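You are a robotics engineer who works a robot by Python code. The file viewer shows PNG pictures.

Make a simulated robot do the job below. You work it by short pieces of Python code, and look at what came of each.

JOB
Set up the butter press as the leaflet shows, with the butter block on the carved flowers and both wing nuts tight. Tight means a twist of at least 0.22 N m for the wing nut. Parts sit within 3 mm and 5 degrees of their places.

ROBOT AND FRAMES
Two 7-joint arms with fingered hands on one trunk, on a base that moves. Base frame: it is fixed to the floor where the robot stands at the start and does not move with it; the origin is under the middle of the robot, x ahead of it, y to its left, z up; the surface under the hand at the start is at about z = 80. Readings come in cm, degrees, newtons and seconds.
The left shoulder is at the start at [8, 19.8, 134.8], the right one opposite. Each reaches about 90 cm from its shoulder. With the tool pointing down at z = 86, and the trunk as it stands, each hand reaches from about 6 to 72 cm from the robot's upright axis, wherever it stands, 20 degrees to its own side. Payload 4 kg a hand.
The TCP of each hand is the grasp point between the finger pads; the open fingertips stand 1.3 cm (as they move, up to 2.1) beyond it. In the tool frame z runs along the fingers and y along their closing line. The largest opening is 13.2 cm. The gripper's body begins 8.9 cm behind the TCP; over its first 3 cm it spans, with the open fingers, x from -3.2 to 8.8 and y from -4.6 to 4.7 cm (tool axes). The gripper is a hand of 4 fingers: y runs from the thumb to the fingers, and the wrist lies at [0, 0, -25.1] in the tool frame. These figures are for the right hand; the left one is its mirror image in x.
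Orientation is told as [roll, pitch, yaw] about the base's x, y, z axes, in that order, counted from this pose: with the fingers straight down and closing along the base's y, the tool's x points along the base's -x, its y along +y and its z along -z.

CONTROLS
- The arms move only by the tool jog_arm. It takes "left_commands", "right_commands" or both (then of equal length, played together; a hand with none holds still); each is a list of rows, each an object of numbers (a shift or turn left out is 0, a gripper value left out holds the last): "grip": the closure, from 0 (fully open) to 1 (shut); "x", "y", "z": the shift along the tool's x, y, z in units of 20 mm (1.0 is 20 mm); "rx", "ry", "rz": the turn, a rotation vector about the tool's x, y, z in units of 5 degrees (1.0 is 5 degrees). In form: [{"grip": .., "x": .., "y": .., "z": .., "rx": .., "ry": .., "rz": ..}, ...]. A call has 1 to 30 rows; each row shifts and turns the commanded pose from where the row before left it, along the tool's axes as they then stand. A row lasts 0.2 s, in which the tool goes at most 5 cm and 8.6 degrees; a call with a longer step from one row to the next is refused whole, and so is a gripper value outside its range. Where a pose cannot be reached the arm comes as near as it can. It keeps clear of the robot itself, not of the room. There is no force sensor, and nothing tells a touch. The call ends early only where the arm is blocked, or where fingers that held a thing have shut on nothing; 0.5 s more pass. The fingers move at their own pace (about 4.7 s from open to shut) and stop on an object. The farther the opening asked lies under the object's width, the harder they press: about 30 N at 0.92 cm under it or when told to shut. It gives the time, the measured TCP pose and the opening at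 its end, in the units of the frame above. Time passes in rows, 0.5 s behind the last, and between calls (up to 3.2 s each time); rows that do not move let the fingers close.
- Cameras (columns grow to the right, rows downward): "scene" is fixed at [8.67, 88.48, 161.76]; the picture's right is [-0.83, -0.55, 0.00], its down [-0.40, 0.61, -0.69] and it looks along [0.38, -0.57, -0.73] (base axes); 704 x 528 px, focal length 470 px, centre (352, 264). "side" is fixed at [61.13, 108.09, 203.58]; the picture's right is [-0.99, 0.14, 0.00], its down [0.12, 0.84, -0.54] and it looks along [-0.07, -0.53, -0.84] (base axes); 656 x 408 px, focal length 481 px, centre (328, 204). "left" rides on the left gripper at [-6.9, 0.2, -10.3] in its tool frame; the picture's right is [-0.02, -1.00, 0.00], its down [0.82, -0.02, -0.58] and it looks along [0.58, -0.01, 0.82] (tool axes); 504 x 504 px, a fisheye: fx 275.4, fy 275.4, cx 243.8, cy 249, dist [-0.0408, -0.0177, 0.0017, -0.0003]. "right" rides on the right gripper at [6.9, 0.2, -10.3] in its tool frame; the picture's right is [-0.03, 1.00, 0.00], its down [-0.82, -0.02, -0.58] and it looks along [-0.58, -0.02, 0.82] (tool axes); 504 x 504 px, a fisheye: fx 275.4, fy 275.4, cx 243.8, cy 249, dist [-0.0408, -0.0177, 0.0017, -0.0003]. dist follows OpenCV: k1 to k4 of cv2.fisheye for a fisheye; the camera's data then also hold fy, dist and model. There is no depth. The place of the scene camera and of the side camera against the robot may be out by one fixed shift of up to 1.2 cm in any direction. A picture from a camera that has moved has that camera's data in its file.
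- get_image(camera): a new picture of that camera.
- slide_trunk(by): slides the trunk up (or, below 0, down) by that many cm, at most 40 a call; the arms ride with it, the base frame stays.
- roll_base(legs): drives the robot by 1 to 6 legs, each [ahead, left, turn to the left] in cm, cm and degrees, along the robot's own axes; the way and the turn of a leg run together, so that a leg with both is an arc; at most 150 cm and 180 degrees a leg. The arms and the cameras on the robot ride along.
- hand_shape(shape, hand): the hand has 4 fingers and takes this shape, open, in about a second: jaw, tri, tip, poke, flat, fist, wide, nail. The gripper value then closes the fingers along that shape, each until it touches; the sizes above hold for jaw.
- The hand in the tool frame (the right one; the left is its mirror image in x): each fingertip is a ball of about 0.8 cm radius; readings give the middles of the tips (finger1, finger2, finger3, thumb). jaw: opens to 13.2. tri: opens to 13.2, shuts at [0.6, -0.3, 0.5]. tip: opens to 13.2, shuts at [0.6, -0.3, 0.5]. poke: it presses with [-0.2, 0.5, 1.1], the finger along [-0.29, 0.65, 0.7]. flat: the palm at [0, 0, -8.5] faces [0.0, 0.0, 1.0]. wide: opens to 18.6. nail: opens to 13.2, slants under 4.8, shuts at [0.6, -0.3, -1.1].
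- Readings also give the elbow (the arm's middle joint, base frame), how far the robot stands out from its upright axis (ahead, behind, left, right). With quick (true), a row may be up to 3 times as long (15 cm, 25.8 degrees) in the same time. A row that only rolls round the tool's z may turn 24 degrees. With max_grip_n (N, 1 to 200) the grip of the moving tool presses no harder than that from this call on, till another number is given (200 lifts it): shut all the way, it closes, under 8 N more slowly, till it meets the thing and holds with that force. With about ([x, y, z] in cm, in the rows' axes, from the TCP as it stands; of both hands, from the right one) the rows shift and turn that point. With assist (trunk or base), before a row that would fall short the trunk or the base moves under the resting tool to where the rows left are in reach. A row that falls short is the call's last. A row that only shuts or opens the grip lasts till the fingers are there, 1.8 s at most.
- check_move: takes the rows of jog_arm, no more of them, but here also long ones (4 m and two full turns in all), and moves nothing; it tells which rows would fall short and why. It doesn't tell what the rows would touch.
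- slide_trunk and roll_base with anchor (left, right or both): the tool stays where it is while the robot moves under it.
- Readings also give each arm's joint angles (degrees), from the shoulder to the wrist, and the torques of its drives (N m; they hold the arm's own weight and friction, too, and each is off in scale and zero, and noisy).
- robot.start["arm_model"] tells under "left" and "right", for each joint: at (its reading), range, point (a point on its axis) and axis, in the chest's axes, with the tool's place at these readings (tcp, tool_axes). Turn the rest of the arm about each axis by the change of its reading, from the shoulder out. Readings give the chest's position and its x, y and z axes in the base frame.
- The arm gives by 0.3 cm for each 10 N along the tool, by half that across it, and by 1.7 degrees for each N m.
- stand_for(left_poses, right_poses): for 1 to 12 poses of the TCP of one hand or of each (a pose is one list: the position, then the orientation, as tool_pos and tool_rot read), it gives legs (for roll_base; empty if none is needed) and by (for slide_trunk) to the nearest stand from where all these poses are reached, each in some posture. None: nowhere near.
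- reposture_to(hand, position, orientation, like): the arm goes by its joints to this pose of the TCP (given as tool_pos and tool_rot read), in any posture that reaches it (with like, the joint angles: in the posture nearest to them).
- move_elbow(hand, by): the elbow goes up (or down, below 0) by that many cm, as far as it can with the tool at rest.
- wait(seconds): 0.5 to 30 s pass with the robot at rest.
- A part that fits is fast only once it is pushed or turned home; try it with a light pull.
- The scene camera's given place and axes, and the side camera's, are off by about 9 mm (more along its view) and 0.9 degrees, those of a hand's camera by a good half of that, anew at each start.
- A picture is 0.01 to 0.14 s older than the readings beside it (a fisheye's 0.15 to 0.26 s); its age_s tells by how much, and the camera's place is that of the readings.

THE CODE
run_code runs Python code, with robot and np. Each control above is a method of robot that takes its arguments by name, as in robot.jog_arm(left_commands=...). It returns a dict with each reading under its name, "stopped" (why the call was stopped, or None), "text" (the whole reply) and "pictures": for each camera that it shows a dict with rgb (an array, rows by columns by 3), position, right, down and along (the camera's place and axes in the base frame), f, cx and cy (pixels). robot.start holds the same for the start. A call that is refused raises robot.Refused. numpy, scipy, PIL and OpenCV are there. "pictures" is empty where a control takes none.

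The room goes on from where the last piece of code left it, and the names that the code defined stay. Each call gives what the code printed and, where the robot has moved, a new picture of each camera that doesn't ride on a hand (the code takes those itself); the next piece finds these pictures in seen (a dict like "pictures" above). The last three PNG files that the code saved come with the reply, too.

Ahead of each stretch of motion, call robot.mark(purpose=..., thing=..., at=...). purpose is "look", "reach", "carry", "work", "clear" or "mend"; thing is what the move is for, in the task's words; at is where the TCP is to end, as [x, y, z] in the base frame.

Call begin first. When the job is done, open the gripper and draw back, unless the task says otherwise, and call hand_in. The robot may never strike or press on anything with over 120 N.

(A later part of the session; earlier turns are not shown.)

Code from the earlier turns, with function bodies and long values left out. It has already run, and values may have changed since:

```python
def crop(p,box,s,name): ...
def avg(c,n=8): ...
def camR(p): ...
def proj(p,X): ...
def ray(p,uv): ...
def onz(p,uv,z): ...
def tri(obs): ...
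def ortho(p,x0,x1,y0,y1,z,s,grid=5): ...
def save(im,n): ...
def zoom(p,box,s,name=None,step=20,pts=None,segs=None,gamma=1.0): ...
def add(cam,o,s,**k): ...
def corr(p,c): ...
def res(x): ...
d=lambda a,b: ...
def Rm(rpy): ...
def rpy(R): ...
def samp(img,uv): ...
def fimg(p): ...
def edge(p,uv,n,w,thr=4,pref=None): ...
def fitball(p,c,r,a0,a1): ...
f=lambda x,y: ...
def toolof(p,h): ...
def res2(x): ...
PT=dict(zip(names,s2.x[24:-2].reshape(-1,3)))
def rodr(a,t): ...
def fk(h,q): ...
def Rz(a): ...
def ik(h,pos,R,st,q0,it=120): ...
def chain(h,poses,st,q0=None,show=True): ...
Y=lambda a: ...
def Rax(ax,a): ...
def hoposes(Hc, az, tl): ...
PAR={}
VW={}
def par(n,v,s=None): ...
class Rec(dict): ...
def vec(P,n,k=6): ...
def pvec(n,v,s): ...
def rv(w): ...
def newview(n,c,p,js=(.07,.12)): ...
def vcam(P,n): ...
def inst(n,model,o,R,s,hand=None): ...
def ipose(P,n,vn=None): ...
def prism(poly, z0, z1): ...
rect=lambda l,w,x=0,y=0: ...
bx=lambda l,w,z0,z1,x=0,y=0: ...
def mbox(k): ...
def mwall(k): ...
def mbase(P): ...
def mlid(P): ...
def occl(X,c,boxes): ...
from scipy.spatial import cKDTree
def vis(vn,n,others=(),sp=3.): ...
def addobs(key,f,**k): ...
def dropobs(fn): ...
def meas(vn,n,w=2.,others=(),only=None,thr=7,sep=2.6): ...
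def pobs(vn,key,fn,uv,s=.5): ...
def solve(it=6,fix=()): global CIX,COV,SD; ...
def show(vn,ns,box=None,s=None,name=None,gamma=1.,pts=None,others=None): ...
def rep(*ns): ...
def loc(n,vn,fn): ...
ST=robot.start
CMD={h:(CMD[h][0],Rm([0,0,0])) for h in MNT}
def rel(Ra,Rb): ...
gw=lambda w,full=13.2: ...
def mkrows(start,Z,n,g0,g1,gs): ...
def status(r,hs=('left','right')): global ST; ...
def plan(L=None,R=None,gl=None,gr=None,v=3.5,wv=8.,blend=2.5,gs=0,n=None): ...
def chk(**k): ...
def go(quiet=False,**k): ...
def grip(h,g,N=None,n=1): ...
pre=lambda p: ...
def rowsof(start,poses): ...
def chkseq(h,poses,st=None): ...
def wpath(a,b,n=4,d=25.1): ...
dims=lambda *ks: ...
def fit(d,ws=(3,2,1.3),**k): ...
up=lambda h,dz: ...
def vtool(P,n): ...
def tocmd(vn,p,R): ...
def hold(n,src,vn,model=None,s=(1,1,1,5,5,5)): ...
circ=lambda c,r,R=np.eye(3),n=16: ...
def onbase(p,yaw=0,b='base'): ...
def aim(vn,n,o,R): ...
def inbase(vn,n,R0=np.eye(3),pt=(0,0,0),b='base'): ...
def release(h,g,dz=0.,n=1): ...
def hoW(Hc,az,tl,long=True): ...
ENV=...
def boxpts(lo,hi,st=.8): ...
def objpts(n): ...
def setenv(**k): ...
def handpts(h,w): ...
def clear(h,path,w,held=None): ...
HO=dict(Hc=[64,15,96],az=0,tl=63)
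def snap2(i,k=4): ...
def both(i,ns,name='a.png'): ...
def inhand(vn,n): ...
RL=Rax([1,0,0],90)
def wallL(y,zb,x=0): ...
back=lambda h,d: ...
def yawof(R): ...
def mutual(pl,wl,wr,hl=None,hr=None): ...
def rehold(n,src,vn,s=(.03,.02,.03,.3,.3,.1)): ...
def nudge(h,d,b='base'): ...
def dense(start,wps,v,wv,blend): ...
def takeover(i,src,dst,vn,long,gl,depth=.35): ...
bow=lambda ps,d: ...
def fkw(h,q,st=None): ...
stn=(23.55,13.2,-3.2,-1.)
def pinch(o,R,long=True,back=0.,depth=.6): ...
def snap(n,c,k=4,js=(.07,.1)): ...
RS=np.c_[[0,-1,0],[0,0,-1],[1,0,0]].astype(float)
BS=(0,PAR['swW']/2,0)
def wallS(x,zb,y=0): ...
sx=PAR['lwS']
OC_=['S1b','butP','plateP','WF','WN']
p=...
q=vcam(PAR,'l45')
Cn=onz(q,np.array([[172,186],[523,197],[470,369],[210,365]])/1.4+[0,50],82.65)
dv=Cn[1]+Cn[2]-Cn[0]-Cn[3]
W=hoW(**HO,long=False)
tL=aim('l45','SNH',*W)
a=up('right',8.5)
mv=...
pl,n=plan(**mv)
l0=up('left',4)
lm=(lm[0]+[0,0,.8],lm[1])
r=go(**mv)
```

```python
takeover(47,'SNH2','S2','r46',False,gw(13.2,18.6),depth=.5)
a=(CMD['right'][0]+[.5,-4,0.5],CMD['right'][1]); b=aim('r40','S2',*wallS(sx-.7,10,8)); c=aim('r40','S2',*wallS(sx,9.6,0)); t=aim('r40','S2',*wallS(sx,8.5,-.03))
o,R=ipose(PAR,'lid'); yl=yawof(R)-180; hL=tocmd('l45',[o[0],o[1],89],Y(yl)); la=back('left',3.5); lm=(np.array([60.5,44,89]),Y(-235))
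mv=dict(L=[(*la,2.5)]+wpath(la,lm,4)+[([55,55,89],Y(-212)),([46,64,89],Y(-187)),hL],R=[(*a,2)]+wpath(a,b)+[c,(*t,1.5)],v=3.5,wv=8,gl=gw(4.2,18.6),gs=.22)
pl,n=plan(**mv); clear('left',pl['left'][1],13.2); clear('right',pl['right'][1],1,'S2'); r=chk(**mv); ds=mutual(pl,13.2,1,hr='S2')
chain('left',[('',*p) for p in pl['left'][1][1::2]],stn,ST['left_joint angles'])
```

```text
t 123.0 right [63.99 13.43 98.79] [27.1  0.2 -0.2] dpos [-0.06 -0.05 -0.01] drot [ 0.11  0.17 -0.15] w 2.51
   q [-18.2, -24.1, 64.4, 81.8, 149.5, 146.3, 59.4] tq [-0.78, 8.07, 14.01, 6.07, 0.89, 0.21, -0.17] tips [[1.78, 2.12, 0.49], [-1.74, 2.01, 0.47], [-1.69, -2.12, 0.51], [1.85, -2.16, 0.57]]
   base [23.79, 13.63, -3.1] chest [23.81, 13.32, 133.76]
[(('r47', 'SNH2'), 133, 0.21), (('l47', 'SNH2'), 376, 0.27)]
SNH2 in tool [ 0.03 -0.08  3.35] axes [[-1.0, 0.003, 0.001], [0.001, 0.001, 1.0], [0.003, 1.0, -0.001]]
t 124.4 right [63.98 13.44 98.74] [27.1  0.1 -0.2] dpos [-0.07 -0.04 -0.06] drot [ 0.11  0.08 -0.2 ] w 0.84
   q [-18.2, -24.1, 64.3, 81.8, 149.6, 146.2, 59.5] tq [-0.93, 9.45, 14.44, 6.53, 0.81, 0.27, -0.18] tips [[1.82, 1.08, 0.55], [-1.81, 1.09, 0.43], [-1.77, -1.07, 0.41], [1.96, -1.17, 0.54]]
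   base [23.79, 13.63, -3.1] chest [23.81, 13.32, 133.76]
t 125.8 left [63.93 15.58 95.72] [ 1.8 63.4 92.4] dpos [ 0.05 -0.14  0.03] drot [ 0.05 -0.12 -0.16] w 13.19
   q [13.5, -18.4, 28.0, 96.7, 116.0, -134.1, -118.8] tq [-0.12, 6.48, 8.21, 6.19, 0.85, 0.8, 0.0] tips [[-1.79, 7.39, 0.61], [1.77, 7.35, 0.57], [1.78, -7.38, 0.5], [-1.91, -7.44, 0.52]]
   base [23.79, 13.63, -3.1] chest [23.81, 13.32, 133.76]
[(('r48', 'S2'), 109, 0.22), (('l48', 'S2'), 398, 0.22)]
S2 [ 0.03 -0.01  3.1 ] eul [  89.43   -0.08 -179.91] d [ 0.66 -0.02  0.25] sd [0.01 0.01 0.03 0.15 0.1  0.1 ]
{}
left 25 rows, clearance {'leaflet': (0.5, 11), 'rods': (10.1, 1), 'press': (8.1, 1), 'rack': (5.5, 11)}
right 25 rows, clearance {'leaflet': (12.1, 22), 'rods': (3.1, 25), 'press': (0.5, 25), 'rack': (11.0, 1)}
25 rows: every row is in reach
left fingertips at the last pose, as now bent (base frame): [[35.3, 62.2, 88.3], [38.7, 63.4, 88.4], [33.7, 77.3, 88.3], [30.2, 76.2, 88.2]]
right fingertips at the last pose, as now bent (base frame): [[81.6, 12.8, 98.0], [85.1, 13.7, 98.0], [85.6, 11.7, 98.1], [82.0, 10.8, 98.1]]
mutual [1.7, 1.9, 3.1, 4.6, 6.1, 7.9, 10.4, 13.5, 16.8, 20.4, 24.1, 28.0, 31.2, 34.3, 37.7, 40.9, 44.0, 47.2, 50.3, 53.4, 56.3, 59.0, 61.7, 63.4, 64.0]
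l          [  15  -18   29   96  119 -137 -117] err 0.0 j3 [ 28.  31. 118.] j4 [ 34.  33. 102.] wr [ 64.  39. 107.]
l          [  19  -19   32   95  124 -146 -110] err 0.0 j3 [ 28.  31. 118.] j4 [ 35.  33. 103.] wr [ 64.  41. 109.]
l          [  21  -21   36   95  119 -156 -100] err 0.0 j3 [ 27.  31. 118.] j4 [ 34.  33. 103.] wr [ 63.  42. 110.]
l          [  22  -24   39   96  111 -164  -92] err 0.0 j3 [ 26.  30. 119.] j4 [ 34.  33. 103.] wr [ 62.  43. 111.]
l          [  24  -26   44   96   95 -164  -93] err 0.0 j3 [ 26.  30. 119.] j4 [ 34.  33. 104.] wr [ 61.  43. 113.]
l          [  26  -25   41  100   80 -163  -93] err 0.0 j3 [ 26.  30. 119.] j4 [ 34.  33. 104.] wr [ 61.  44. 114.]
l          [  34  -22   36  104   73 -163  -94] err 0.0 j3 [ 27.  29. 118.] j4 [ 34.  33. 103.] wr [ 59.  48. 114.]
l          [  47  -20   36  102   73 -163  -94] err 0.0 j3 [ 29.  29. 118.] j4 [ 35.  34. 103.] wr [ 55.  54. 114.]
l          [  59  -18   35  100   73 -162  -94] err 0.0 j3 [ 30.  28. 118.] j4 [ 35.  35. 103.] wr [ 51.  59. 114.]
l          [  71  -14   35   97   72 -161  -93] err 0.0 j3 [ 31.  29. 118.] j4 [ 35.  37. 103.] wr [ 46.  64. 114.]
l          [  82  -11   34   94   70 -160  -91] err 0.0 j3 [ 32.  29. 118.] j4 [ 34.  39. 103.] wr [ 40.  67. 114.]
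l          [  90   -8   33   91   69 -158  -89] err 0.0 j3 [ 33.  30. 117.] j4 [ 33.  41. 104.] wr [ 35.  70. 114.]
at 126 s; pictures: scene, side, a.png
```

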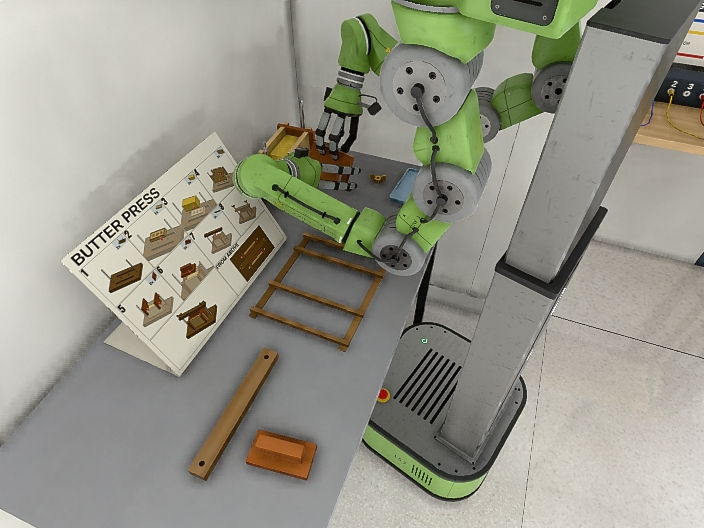

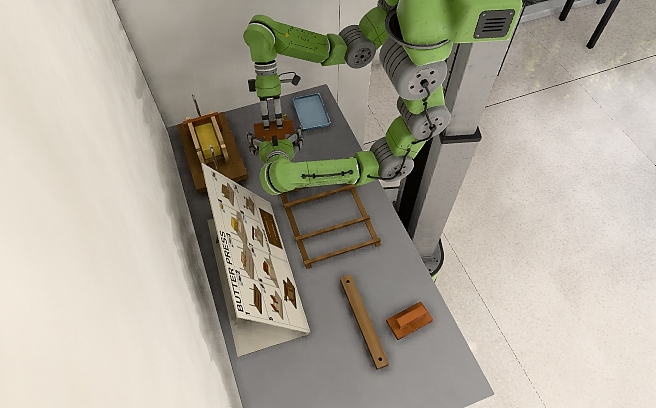

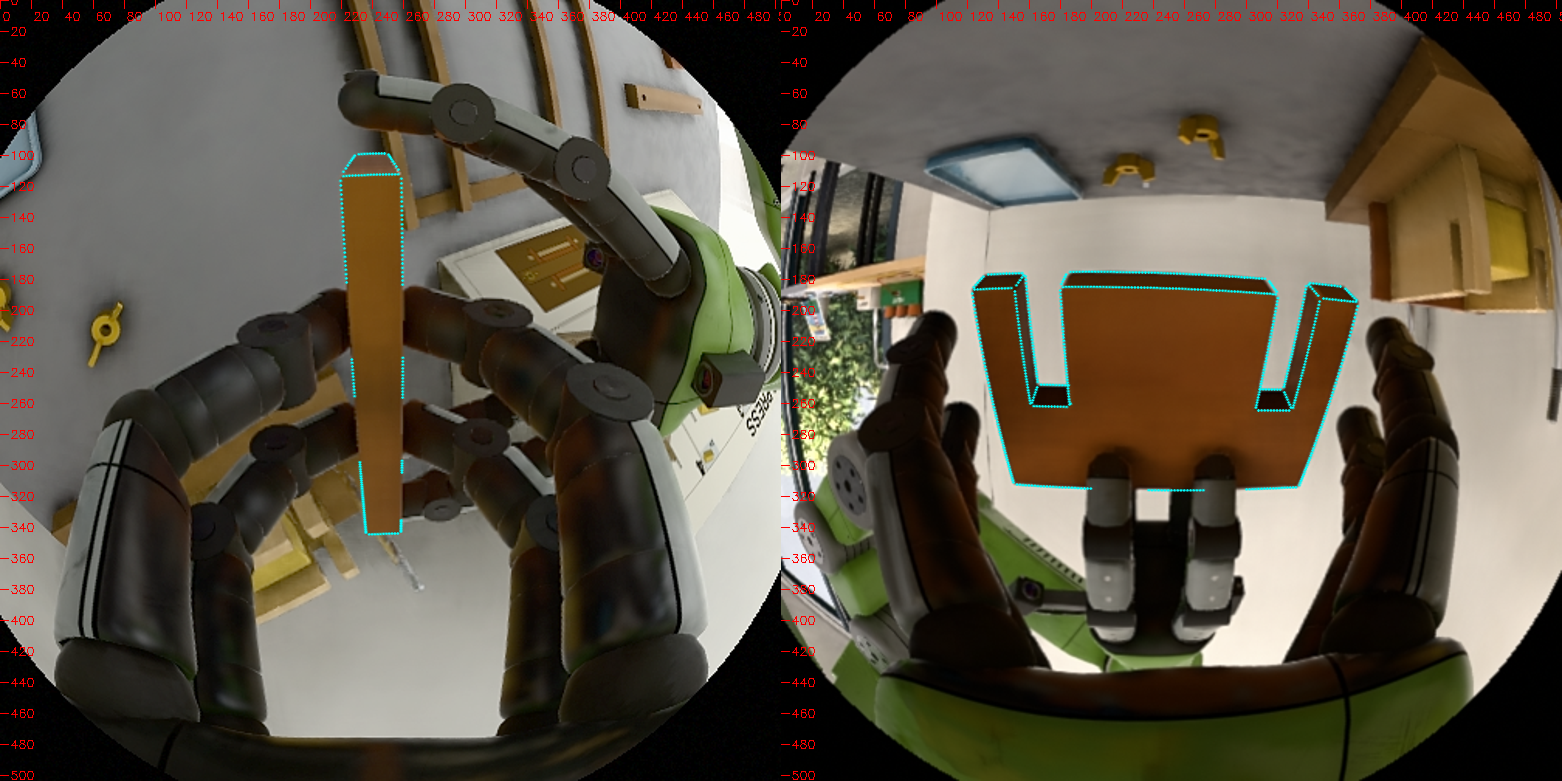

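```python
lm=(np.array([58.5,38,88.5]),Y(-222))
mv['L']=[(*la,2.5)]+wpath(la,lm,4)+[([55.5,49,88.5],Y(-195)),([47,61,88.8],Y(-175)),hL]
def clear(h,path,w,held=None):
    Pn=handpts(h,w)
    if held: X=objpts(held); Pn=np.r_[Pn,np.c_[X,np.zeros(len(X))]]
    out={}
    for n,E in ENV.items():
        T=cKDTree(E); ds=[(T.query(Pn[:,:3]@R.T+p)[0]-Pn[:,3]).min() for p,R in path]; out[n]=(round(float(min(ds)),1),int(np.argmin(ds))+1)
    print(h,len(path),'rows, clearance',out); return out
def j2(path):
    q=ST['left_joint angles']; out=[]; st=(23.55,13.2,-3.2,ST['chest position'][2]-135)
    for p,R in path: q,e,_=ik('left',p,R,st,q); out.append((int(q[0]),int(q[1]),int(q[5])))
    print('J1,J2,J6',out); return min([b for a,b,c in out if a>0]+[0])
pl,n=plan(**mv); cl=clear('left',pl['left'][1],13.2); r=chk(**mv); ds=mutual(pl,13.2,1,hr='S2'); m=j2(pl['left'][1])
assert 'every row' in r['text'] and cl['leaflet'][0]>3 and m>-38 and min(ds[3:])>3.5
robot.mark(purpose='carry',thing='second short wall',at=list(map(float,t[0]-[0,0,8.5])))
r=go(**mv); LM=False; snap2(49,6)
OC_=['S2b','butP','plateP','WF','WN','SR']; rehold('S2b','S2','r49')
for n_ in('WF','WN'): inst(n_+'2',mwall('lw'),*ipose(PAR,n_),[.06,.06,.02,.3,.3,.3])
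fit({'r49':['S2b','base','WF2','WN2','SR']},ws=(5,2,1.2),others=['S2b','butP','plateP','WF2','WN2','SR']); rep('S2b','vr49'); inbase('r49','S2b',RS,BS)
for n_ in('WF2','WN2'): inbase('r49',n_,RL,(sx,4.25,0))
OC_=['S2b','butP','plateP','WF2','WN2','SR']
show('r49',['base']+OC_,box=(40,0,400,380),s=2.6,gamma=.7,name='a.png'); show('l49',['lid','bar'],box=(0,0,504,430),s=1.8,name='b.png')
```

```text
left 27 rows, clearance {'leaflet': (2.3, 11), 'rods': (10.1, 1), 'press': (8.1, 1), 'rack': (4.1, 11)}
27 rows: every row is in reach
left fingertips at the last pose, as now bent (base frame): [[35.3, 62.2, 88.3], [38.7, 63.4, 88.4], [33.7, 77.3, 88.3], [30.2, 76.2, 88.2]]
right fingertips at the last pose, as now bent (base frame): [[81.6, 12.8, 98.0], [85.1, 13.7, 98.0], [85.6, 11.6, 98.1], [82.0, 10.8, 98.1]]
mutual [1.7, 1.9, 3.0, 4.2, 5.1, 6.2, 7.6, 9.6, 11.8, 14.4, 17.1, 20.0, 22.9, 26.0, 29.2, 32.5, 35.4, 38.7, 42.1, 45.5, 48.8, 52.1, 55.3, 58.5, 61.5, 63.4, 64.0]
J1,J2,J6 [(14, -18, -135), (15, -18, -137), (17, -18, -141), (18, -19, -145), (19, -20, -148), (18, -22, -150), (18, -23, -153), (18, -25, -155), (17, -26, -156), (17, -27, -158), (16, -28, -159), (16, -28, -160), (16, -29, -160), (18, -29, -161), (24, -28, -161), (31, -27, -161), (38, -26, -161), (45, -25, -161), (52, -24, -162), (58, -22, -162), (64, -19, -163), (70, -17, -163), (76, -14, -163), (82, -11, -163), (86, -8, -162), (89, -5, -162), (90, -4, -162)]
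Traceback (most recent call last):
  File "code67", line 16, in <module>
    assert 'every row' in r['text'] and cl['leaflet'][0]>3 and m>-38 and min(ds[3:])>3.5
           ^^^^^^^^^^^^^^^^^^^^^^^^^^^^^^^^^^^^^^^^^^^^^^^^^^^^^^^^^^^^^^^^^^^^^^^^^^^^^
AssertionError
at 126 s; pictures: scene, side
```

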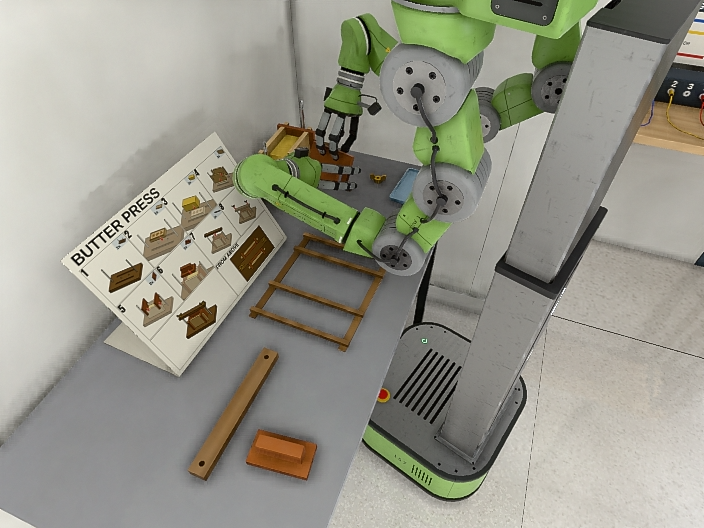

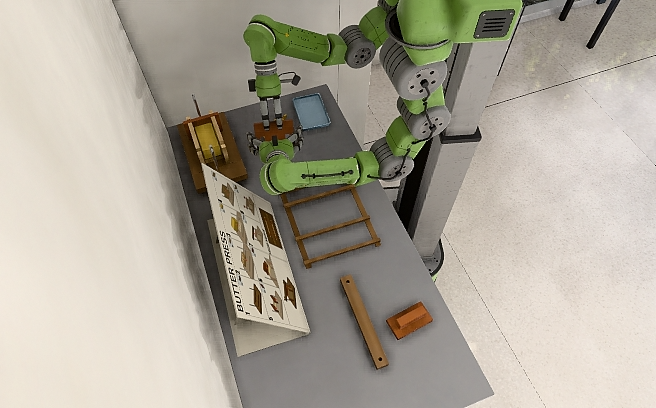

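```python
lm=(np.array([57,38,89]),Y(-222))
mv['L']=[(*la,2.5)]+wpath(la,lm,4)+[([54.5,49,88.5],Y(-195)),([47,61,88.5],Y(-175)),hL]
pl,n=plan(**mv); cl=clear('left',pl['left'][1],13.2); r=chk(**mv); ds=mutual(pl,13.2,1,hr='S2'); m=j2(pl['left'][1])
assert 'every row' in r['text'] and cl['leaflet'][0]>3 and m>-38 and min(ds[3:])>3.5
robot.mark(purpose='carry',thing='second short wall',at=list(map(float,t[0]-[0,0,8.5])))
r=go(**mv); LM=False; snap2(49,6)
rehold('S2b','S2','r49'); OC_=['S2b','butP','plateP','WF2','WN2','SR']
for n_ in('WF','WN'): inst(n_+'2',mwall('lw'),*ipose(PAR,n_),[.06,.06,.02,.3,.3,.3])
fit({'r49':['S2b','base','WF2','WN2','SR']},ws=(5,2,1.2),others=OC_); rep('S2b','vr49'); inbase('r49','S2b',RS,BS)
for n_ in('WF2','WN2'): inbase('r49',n_,RL,(sx,4.25,0))
show('r49',['base']+OC_,box=(40,0,400,380),s=2.6,gamma=.7,name='a.png'); show('l49',['lid','bar'],box=(0,0,504,430),s=1.8,name='b.png')
```

```text
left 27 rows, clearance {'leaflet': (3.2, 10), 'rods': (10.1, 1), 'press': (8.1, 1), 'rack': (4.3, 11)}
27 rows: every row is in reach
left fingertips at the last pose, as now bent (base frame): [[35.3, 62.2, 88.3], [38.7, 63.4, 88.4], [33.7, 77.3, 88.3], [30.2, 76.2, 88.2]]
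right fingertips at the last pose, as now bent (base frame): [[81.6, 12.8, 98.0], [85.1, 13.7, 98.0], [85.6, 11.6, 98.1], [82.0, 10.8, 98.1]]
mutual [1.7, 1.9, 2.9, 4.2, 5.1, 6.4, 7.8, 9.8, 12.2, 14.7, 17.5, 20.5, 23.5, 26.5, 29.6, 32.7, 35.7, 38.9, 42.3, 45.7, 49.0, 52.3, 55.5, 58.6, 61.5, 63.4, 64.0]
J1,J2,J6 [(14, -18, -135), (15, -18, -137), (17, -18, -141), (18, -19, -145), (19, -21, -148), (19, -23, -151), (18, -24, -153), (18, -26, -155), (18, -28, -157), (17, -29, -159), (17, -30, -160), (16, -31, -161), (16, -32, -162), (19, -31, -162), (25, -30, -162), (32, -29, -162), (39, -27, -161), (46, -26, -162), (52, -24, -162), (59, -21, -162), (65, -18, -162), (71, -16, -163), (76, -14, -163), (82, -11, -163), (86, -7, -163), (89, -5, -162), (90, -4, -162)]
t 131.7 left [34.34 69.75 88.78] [   0.2   -0.1 -160.2] dpos [-0.18 -0.03 -0.05] drot [ 0.07 -0.07 -0.1 ] w 4.22
   q [91.1, -9.7, 36.7, 87.8, 65.0, -153.6, -93.2] tq [-0.14, 9.11, 9.66, 6.29, -0.1, -0.04, -0.01] tips [[-1.81, 2.94, 0.49], [1.8, 2.88, 0.52], [1.81, -2.96, 0.53], [-1.9, -2.94, 0.53]]
t 131.7 right [83.6  12.29 98.21] [ 0.5  0.  13.7] dpos [-0.09  0.15 -0.29] drot [-0.06  0.25 -0.07] w 0.81
   q [-22.7, 31.6, 40.6, 34.4, 130.0, 135.3, 45.2] tq [-1.87, 20.77, 16.2, 7.08, 0.16, 0.16, -0.2] tips [[1.82, 1.08, 0.55], [-1.81, 1.09, 0.43], [-1.77, -1.07, 0.41], [1.89, -1.0, 0.45]]
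   base [23.79, 13.63, -3.1] chest [23.9, 13.55, 134.42]
[(('r49', 'S2b'), 134, 0.16), (('r49', 'base'), 179, 0.22), (('r49', 'WF2'), 37, 0.15), (('r49', 'WN2'), 156, 0.15), (('r49', 'SR'), 66, 0.08)]
S2b [ 0.04 -0.01  3.09] eul [  89.44   -0.04 -179.92] d [-0.01 -0.04 -0.02] sd [0.01 0.01 0.02 0.15 0.11 0.07]
vr49 [-0.    0.05 -0.01  0.06  0.   -0.03] sd [0.03 0.04 0.03 0.08 0.09 0.08]
{}
S2b in base [ 6.22 -0.01  8.46] rot [ 0.04 -0.04  0.18]
WF2 in base [ 6.06 -3.63  8.03] rot [-0.18 -0.21 -0.05]
WN2 in base [6.09 3.64 8.01] rot [ 0.05 -0.19  0.14]
at 132 s; pictures: scene, side, a.png, b.png
```

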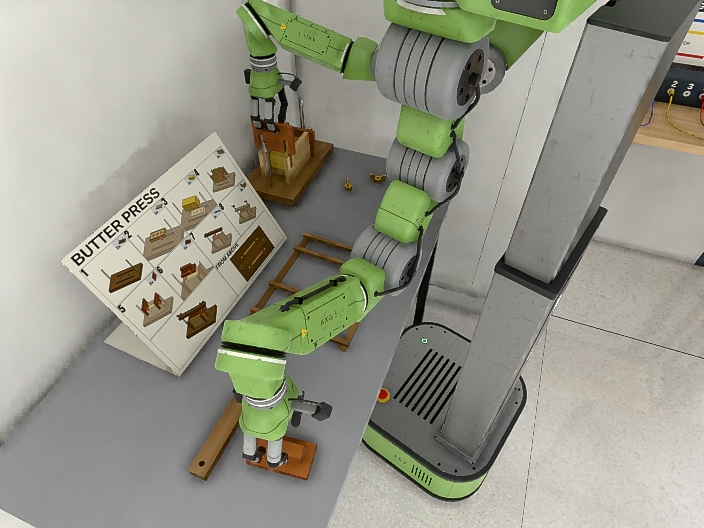

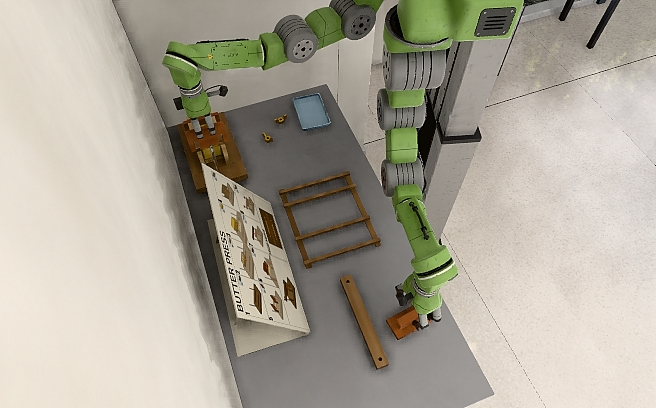

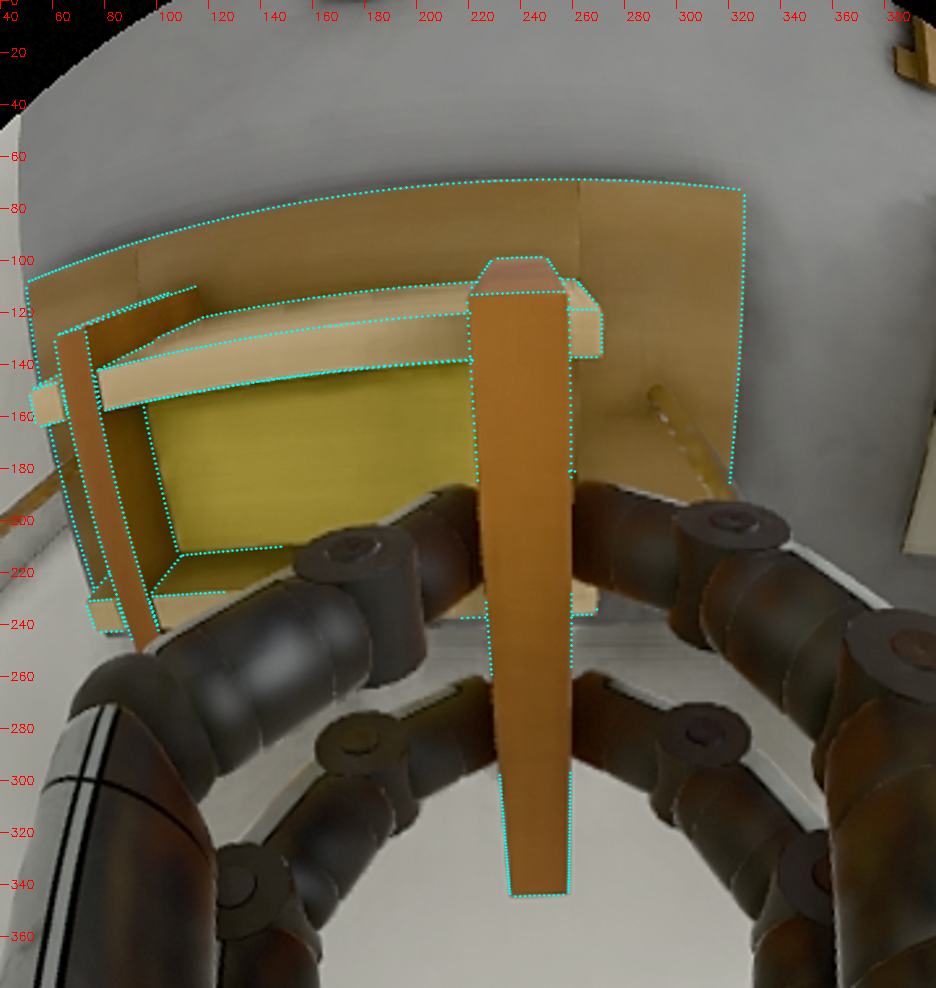

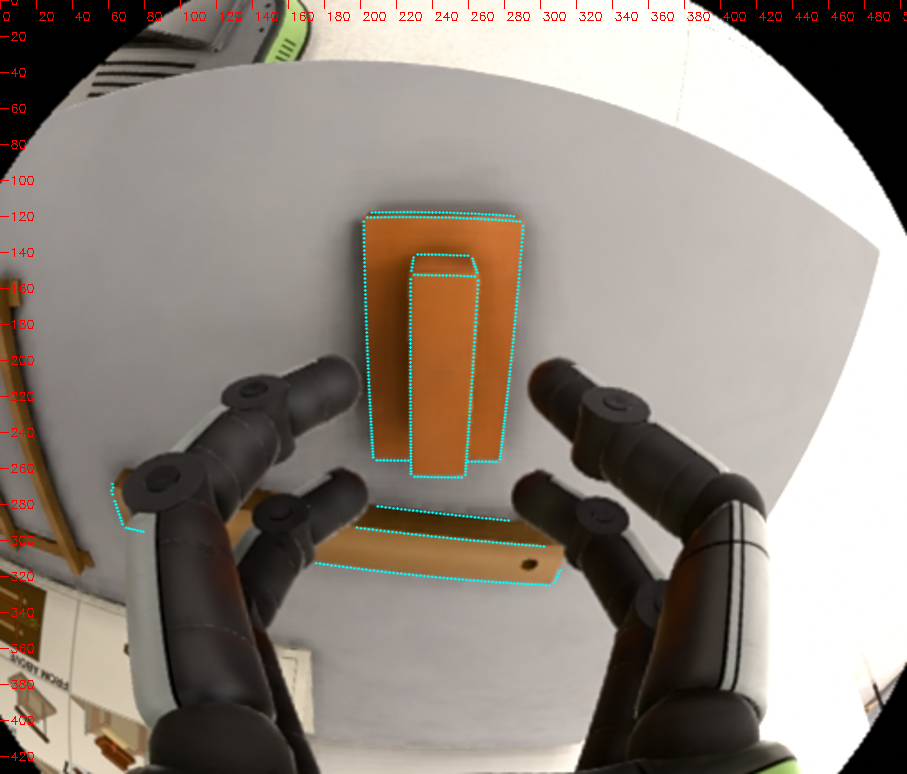

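```python
fit({'l49':['lid','bar']},ws=(4,2,1.2)); rep('lid','bar','vl49'); dims('liL','liW','liH','haL','haW','haH','brL','brW','brH')
o,R=ipose(PAR,'lid'); gL=tocmd('l49',o+[0,0,PAR['haH']-.6],Y(yawof(R)-180))
Rn=Rz(-.35)@CMD['right'][1]
r=go(L=[gL],R=[(nudge('right',[-.13,0,-.15])[0],Rn,1.5),(nudge('right',[-.13,0,-1])[0],Rn,1.5),(nudge('right',[-.13,0,-4.05])[0],Rn)],gl=gw(3.6,18.6),v=1.,blend=1.2); snap2(50,6)
fit({'r50':['S2b','base','WN2']},ws=(5,2,1.2),others=OC_); rep('S2b','vr50'); p,w=inbase('r50','S2b',RS,BS); inbase('r50','S2b',RS)
for n_ in('WF2','WN2'): inbase('r50',n_,RL,(sx,4.25,0))
fit({'l50':['lid']},ws=(5,2,1.2)); inhand('l50','lid'); rep('vl50')
save(np.hstack([show('r50',['base']+OC_,box=(0,0,400,400),s=1.9,gamma=.7),show('l50',['lid'],box=(50,0,450,400),s=1.9)]),'a.png')
```

```text
[(('l49', 'lid'), 240, 0.22), (('l49', 'bar'), 107, 0.17)]
lid [34.57 69.82 81.5 ] eul [-0.   -0.   19.84] d [-0. -0.  0.] sd [0.05 0.05 0.05 0.03 0.03 0.17]
bar [46.57 68.05 81.88] eul [  0.    -0.   102.14] d [0.   0.   0.35] sd [0.05 0.05 0.04 0.03 0.03 0.1 ]
vl49 [ 0.02 -0.01  0.04 -0.02  0.   -0.03] sd [0.05 0.05 0.05 0.08 0.09 0.08]
{}
{'liL': 10.73, 'liW': 5.75, 'liH': 1.37, 'haL': 7.87, 'haW': 2.18, 'haH': 2.95, 'brL': 25.59, 'brW': 3.17, 'brH': 1.75}
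t 133.8 left [34.49 69.92 83.79] [   0.1   -0.2 -160.3] dpos [-0.25  0.03  0.09] drot [ 0.02 -0.3  -0.  ] w 3.56
   q [90.6, -5.9, 24.8, 89.1, 52.8, -138.4, -105.0] tq [0.01, 9.15, 8.9, 6.59, -0.02, 0.06, -0.02] tips [[-1.72, 2.6, 0.46], [1.8, 2.57, 0.5], [1.86, -2.68, 0.58], [-1.93, -2.61, 0.45]]
t 133.8 right [83.59 12.12 94.21] [ 0.5  0.  13.4] dpos [-0.13  0.11 -0.24] drot [-0.06  0.25 -0.12] w 0.81
   q [-22.6, 31.5, 34.3, 36.8, 134.6, 128.4, 50.1] tq [-2.2, 22.39, 16.76, 6.51, 0.35, 0.0, -0.17] tips [[1.82, 1.08, 0.55], [-1.81, 1.09, 0.43], [-1.77, -1.07, 0.41], [1.89, -1.0, 0.45]]
   base [23.79, 13.64, -3.1] chest [23.89, 13.56, 134.42]
[(('r50', 'S2b'), 131, 0.21), (('r50', 'base'), 202, 0.2), (('r50', 'WN2'), 200, 0.15)]
S2b [ 0.04 -0.01  3.09] eul [  89.45   -0.05 -179.94] d [-0.02 -0.03 -0.03] sd [0.01 0.01 0.02 0.12 0.09 0.06]
vr50 [-0.06 -0.05  0.1  -0.02  0.01 -0.05] sd [0.02 0.03 0.03 0.07 0.08 0.07]
{}
S2b in base [6.04 0.03 4.45] rot [ 0.06  0.04 -0.28]
S2b in base [6.04 0.02 8.44] rot [ 0.06  0.04 -0.28]
WF2 in base [ 6.06 -3.63  8.03] rot [-0.16 -0.2  -0.06]
WN2 in base [6.1  3.63 7.98] rot [0.04 0.01 0.11]
[(('l50', 'lid'), 242, 0.21)]
lid in tool [-0.   -0.02  2.38] axes [[1.0, -0.001, -0.005], [-0.001, -1.0, -0.001], [-0.005, 0.001, -1.0]]
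vl50 [ 0.02  0.03 -0.03 -0.01  0.05 -0.01] sd [0.04 0.04 0.04 0.09 0.09 0.09]
{}
at 134 s; pictures: scene, side, a.png
```

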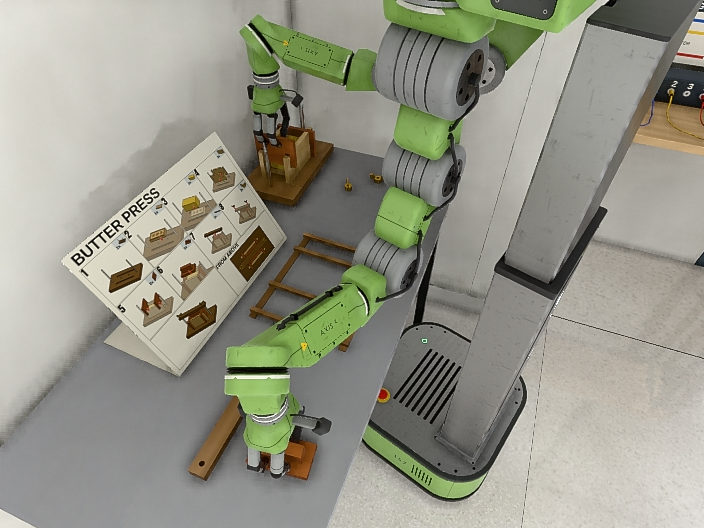

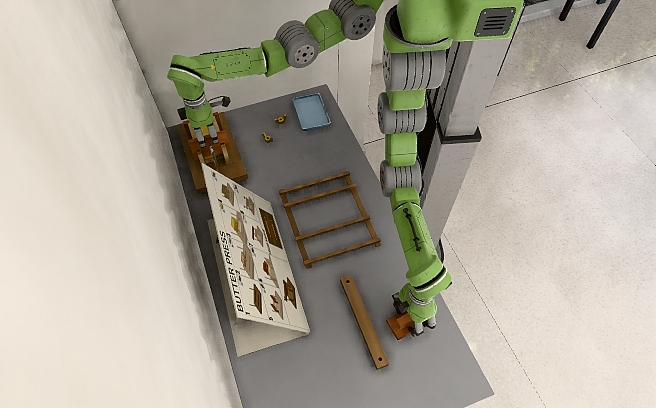

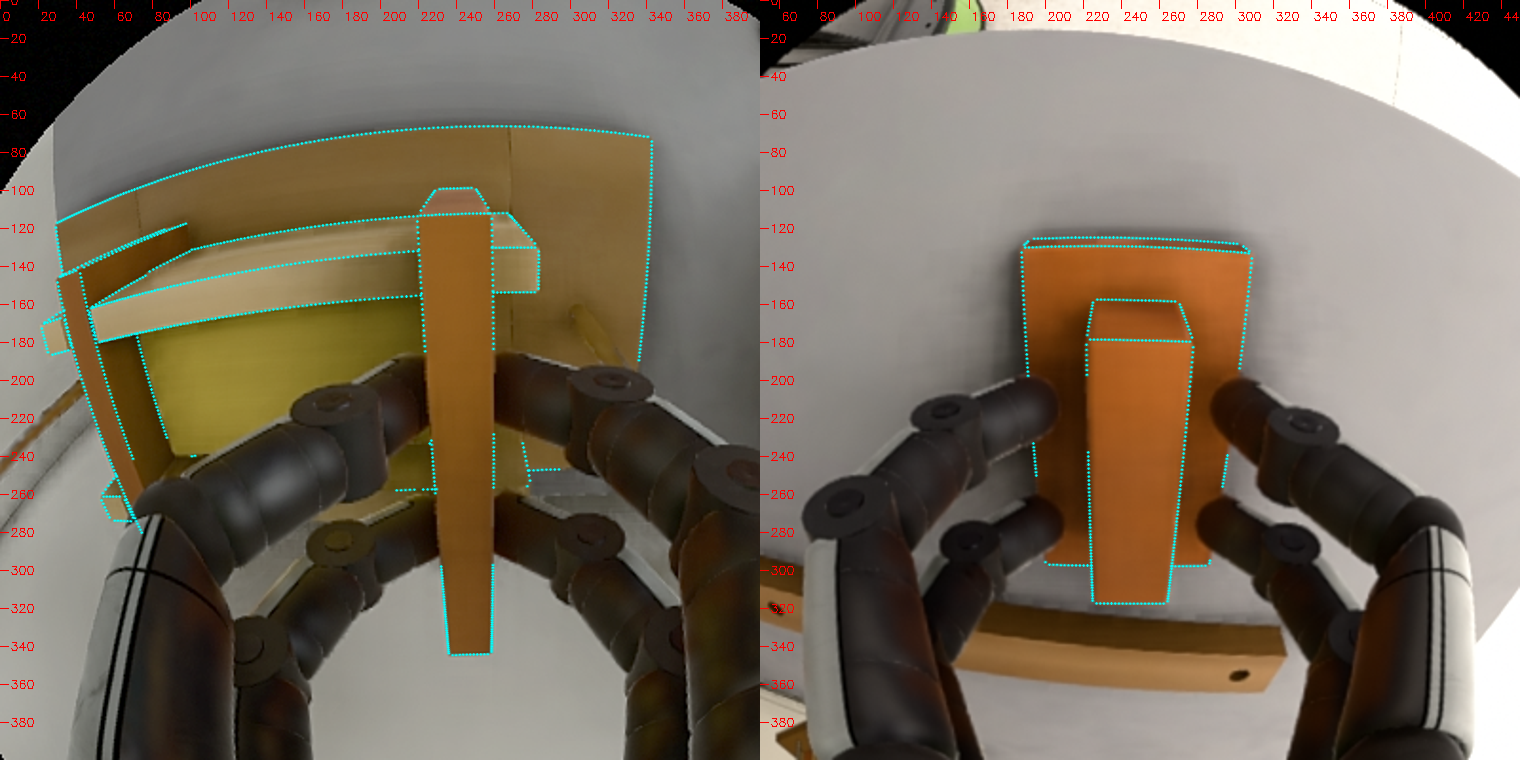

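```python
robot.mark(purpose='work',thing='second short wall, into the slots',at=list(map(float,nudge('right',[0,0,-4.5])[0])))
r=go(L=[CMD['left']],R=[nudge('right',[.03,-.02,-.1]),nudge('right',[.03,-.02,-1.15])],gl=1,v=.25,blend=1); snap('r51','right',6)
rehold('S2d','S2b','r51',s=(.05,.05,.1,.5,.5,.2)); OC_[0]='S2d'
fit({'r51':['S2d','base']},ws=(5,2,1.2),others=OC_); p,w=inbase('r51','S2d',RS,BS)
if p[2]<3.55:
    r=go(R=[nudge('right',[0,0,-p[2]+.3]),(*nudge('right',[0,0,-p[2]-.25]),2)],v=.7,blend=1); snap('r52','right',6)
    rehold('S2e','S2d','r52',s=(.05,.05,.1,.5,.5,.2)); OC_[0]='S2e'
    fit({'r52':['S2e','base']},ws=(5,2,1.2),others=OC_); rep('S2e','vr52'); p,w=inbase('r52','S2e',RS,BS)
    show('r52',['base']+OC_,box=(0,0,460,400),s=2,gamma=.7,name='a.png')
print(ST['left_gripper_width'],ST['left_fingertips'])
ims=[]
for vn,c in [('r9',PT['nut1']),('r9',PT['nut2']),('r10',PT['nut1']),('r20',PT['nut1']),('r20',PT['nut2']),('l37',PT['nut1']),('l37',PT['nut2']),('r1',PT['nut2'])]:
    u=proj(vcam(PAR,vn),c).astype(int); ims.append(zoom(VW[vn]['p'],(u[0]-34,u[1]-34,u[0]+34,u[1]+34),5.5,gamma=.7))
save(np.vstack([np.hstack(ims[:4]),np.hstack(ims[4:])]),'b.png')
```

```text
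t 135.5 left [34.6  69.76 83.68] [   0.2   -0.2 -160.3] dpos [-0.14 -0.13 -0.02] drot [-0.08 -0.3  -0.  ] w 1.74
   q [90.6, -5.8, 24.6, 89.0, 52.5, -138.0, -105.2] tq [-0.03, 9.92, 9.32, 6.52, -0.01, 0.07, 0.05] tips [[-1.71, 1.7, 0.41], [1.76, 1.64, 0.48], [1.72, -1.56, 0.51], [-1.8, -1.53, 0.5]]
t 135.5 right [83.66 12.15 93.32] [ 0.5  0.  13.4] dpos [-0.07  0.11  0.02] drot [-0.06  0.25 -0.12] w 0.81
   q [-22.7, 31.8, 32.4, 37.1, 135.9, 126.3, 51.5] tq [-1.37, 21.14, 17.39, 7.14, 0.31, 0.18, -0.11] tips [[1.77, 0.97, 0.41], [-1.83, 0.95, 0.41], [-1.81, -1.09, 0.32], [1.89, -1.0, 0.45]]
   base [23.79, 13.63, -3.1] chest [23.89, 13.56, 134.41]
[(('r51', 'S2d'), 129, 0.23), (('r51', 'base'), 210, 0.21)]
S2d in base [ 6.11 -0.02  3.46] rot [-0.07 -0.14 -0.31]
t 137.2 right [83.62 12.11 90.06] [ 0.4 -0.1 13.4] dpos [-0.11  0.07  0.47] drot [ 0.04  0.15 -0.12] w 0.82
   q [-22.6, 33.4, 26.6, 37.0, 139.8, 119.5, 55.4] tq [-1.98, 16.92, 11.67, 3.05, 0.56, -0.06, -0.17] tips [[1.81, 1.11, 0.38], [-1.83, 0.95, 0.41], [-1.81, -1.09, 0.32], [1.89, -1.0, 0.45]]
   base [23.79, 13.63, -3.1] chest [23.74, 13.53, 134.49]
[(('r52', 'S2e'), 109, 0.29), (('r52', 'base'), 225, 0.33)]
S2e [ 0.04 -0.    3.09] eul [  89.6     0.   -179.75] d [-0.02  0.03  0.11] sd [0.01 0.01 0.02 0.18 0.12 0.1 ]
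vr52 [-0.05 -0.03 -0.   -0.07  0.   -0.02] sd [0.03 0.03 0.03 0.09 0.1  0.08]
{}
S2e in base [ 6.07 -0.05  0.16] rot [-0.09 -0.   -0.44]
1.74 [[-1.71, 1.7, 0.41], [1.76, 1.64, 0.48], [1.72, -1.56, 0.51], [-1.8, -1.53, 0.5]]
at 137 s; pictures: scene, side, a.png, b.png
```

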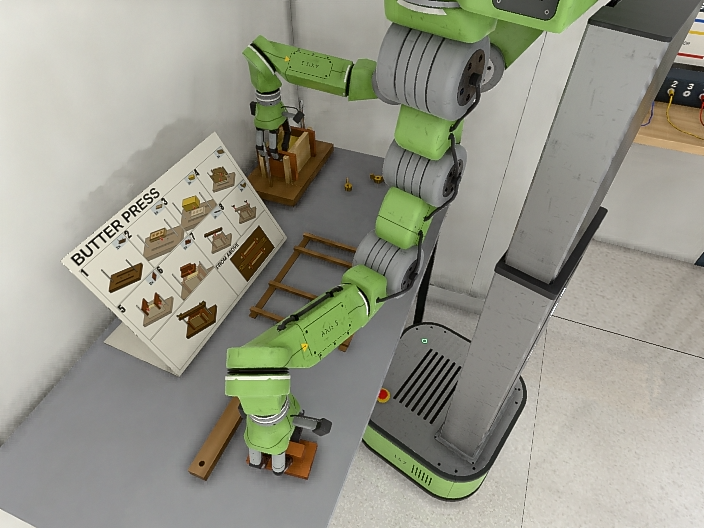

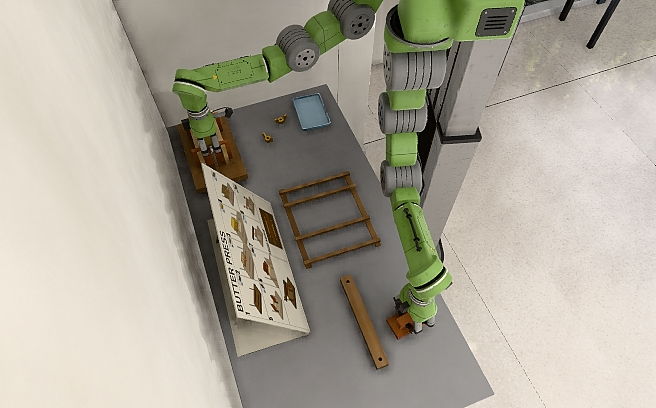

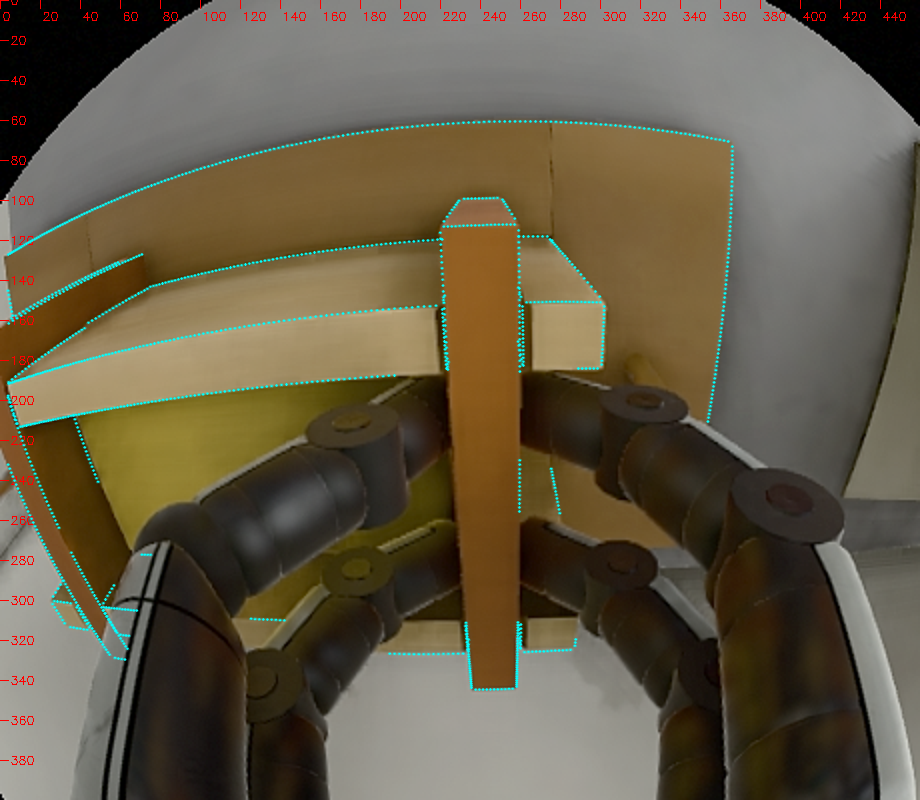

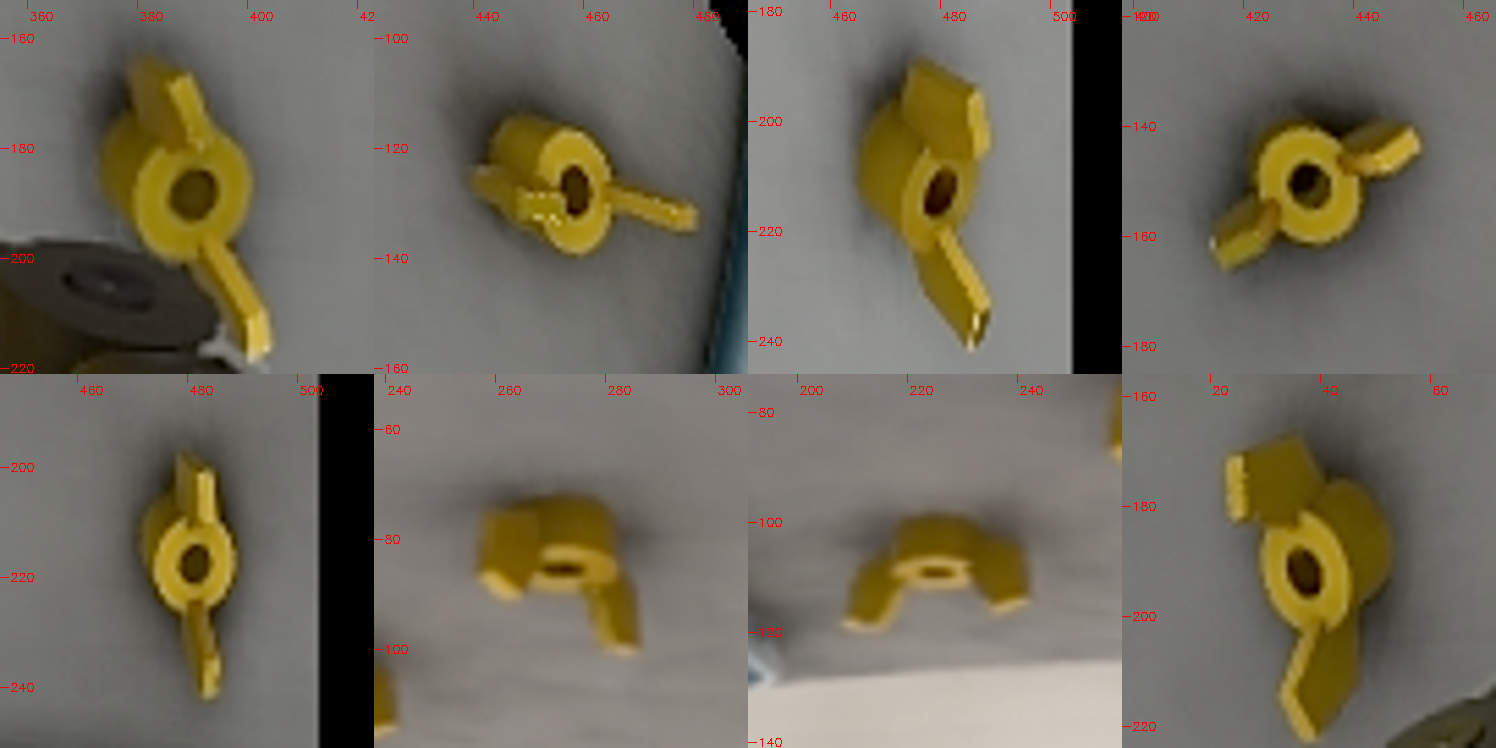

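```python
robot.mark(purpose='clear',thing='second short wall',at=list(map(float,up('right',8)[0])))
r=release('right',gw(2.1),.6); snap2(53,6)
inst('SL',mwall('sw'),*wallS(sx,.05),[.2,.2,.3,1,1,1]); OC_[0]='SL'
fit({'r53':['SL','base','WN2']},ws=(5,3,2,1.2),others=OC_); rep('vr53'); inbase('r53','SL',RS,BS); inbase('r53','SR',RS,BS)
show('r53',['base']+OC_,box=(150,60,340,370),s=3.4,gamma=.7,name='a.png')
hold('lidH','lid','l53',s=(.3,.3,.1,.5,.5,2)); fit({'l53':['lidH']},ws=(4,2,1.2)); rep('lidH')
# nut model from earlier pictures
def cell(i,x,y):
    vn,c=[('r9',PT['nut1']),('r9',PT['nut2']),('r10',PT['nut1']),('r20',PT['nut1']),('r20',PT['nut2']),('l37',PT['nut1']),('l37',PT['nut2']),('r1',PT['nut2'])][i]
    return vcam(PAR,vn),NU[i]-34+np.array([x%374,y%374])/5.5
NU=[proj(vcam(PAR,vn),c).astype(int) for vn,c in [('r9',PT['nut1']),('r9',PT['nut2']),('r10',PT['nut1']),('r20',PT['nut1']),('r20',PT['nut2']),('l37',PT['nut1']),('l37',PT['nut2']),('r1',PT['nut2'])]]; print(NU)
h1=tri([cell(0,194,194),cell(2,940,192),cell(3,1309,183),cell(5,562,569)]); h2=tri([cell(1,574,191),cell(4,195,564),cell(6,937,572),cell(7,1304,573)]); print(h1,h2)
print('tip1',tri([cell(0,260,359),cell(2,971,349),cell(3,1220,261)]),'top1',tri([cell(0,258,320),cell(2,987,307)]),'tip1b',tri([cell(0,183,76),cell(2,975,93),cell(3,1414,135)]))
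print('tip2',tri([cell(4,204,472),cell(7,1265,738)]),tri([cell(4,211,696),cell(7,1236,456),cell(1,695,221)]))
```

```text
t 138.9 right [83.64 12.18 90.31] [ 0.4  0.  13.4] dpos [-0.09  0.14  0.12] drot [ 0.04  0.25 -0.12] w 2.3
   q [-22.6, 33.0, 27.2, 37.3, 139.5, 120.2, 55.1] tq [-1.45, 21.12, 14.76, 6.14, -0.01, 0.14, -0.19] tips [[1.82, 1.88, 0.52], [-1.78, 1.8, 0.49], [-1.75, -1.9, 0.55], [1.98, -1.99, 0.48]]
   base [23.79, 13.64, -3.1] chest [23.99, 13.59, 134.52]
[(('r53', 'SL'), 125, 0.22), (('r53', 'base'), 202, 0.28), (('r53', 'WN2'), 245, 0.15)]
vr53 [-0.08 -0.   -0.05  0.03 -0.04  0.09] sd [0.02 0.02 0.02 0.07 0.08 0.06]
{}
SL in base [6.01 0.05 0.04] rot [-0.01  0.62 -0.3 ]
SR in base [-6.13 -0.02 -0.08] rot [ 0.01 -0.14 -0.04]
[(('l53', 'lidH'), 199, 0.2)]
lidH [0.05 0.12 2.22] eul [-179.98    0.6    -0.43] d [-0.    0.53 -0.32] sd [0.03 0.02 0.04 0.19 0.16 0.13]
{}
[array([389, 187]), array([456, 127]), array([479, 212]), array([432, 151]), array([480, 217]), array([272,  84]), array([225, 107]), array([ 38, 190])]
(array([66.69,  3.06, 81.24]), [array([-0.6,  0. ]), array([-0.1,  0.3]), array([0.5, 1.1]), array([ 0.6, -0.1])]) (array([61.75, -4.5 , 81.24]), [array([-0.5,  0. ]), array([0.1, 0.7]), array([0.3, 0.1]), array([ 0.2, -0.1])])
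tip1 (array([65.15,  4.76, 82.28]), [array([-0.7, -0.4]), array([0.5, 0.1]), array([-0.3,  0.2])]) top1 (array([65.56,  4.1 , 82.4 ]), [array([ 0.1, -1. ]), array([-0.2,  0.9])]) tip1b (array([68.27,  1.4 , 82.24]), [array([-1. ,  0.5]), array([-0.3,  0.3]), array([0.9, 1.1])])
tip2 (array([63.82, -3.83, 82.52]), [array([2.8, 2.7]), array([4.1, 1. ])]) (array([59.69, -5.4 , 82.26]), [array([-0.4,  0.7]), array([-0.4,  0.5]), array([-0.6, -0.6])])
at 139 s; pictures: scene, side, a.png
```

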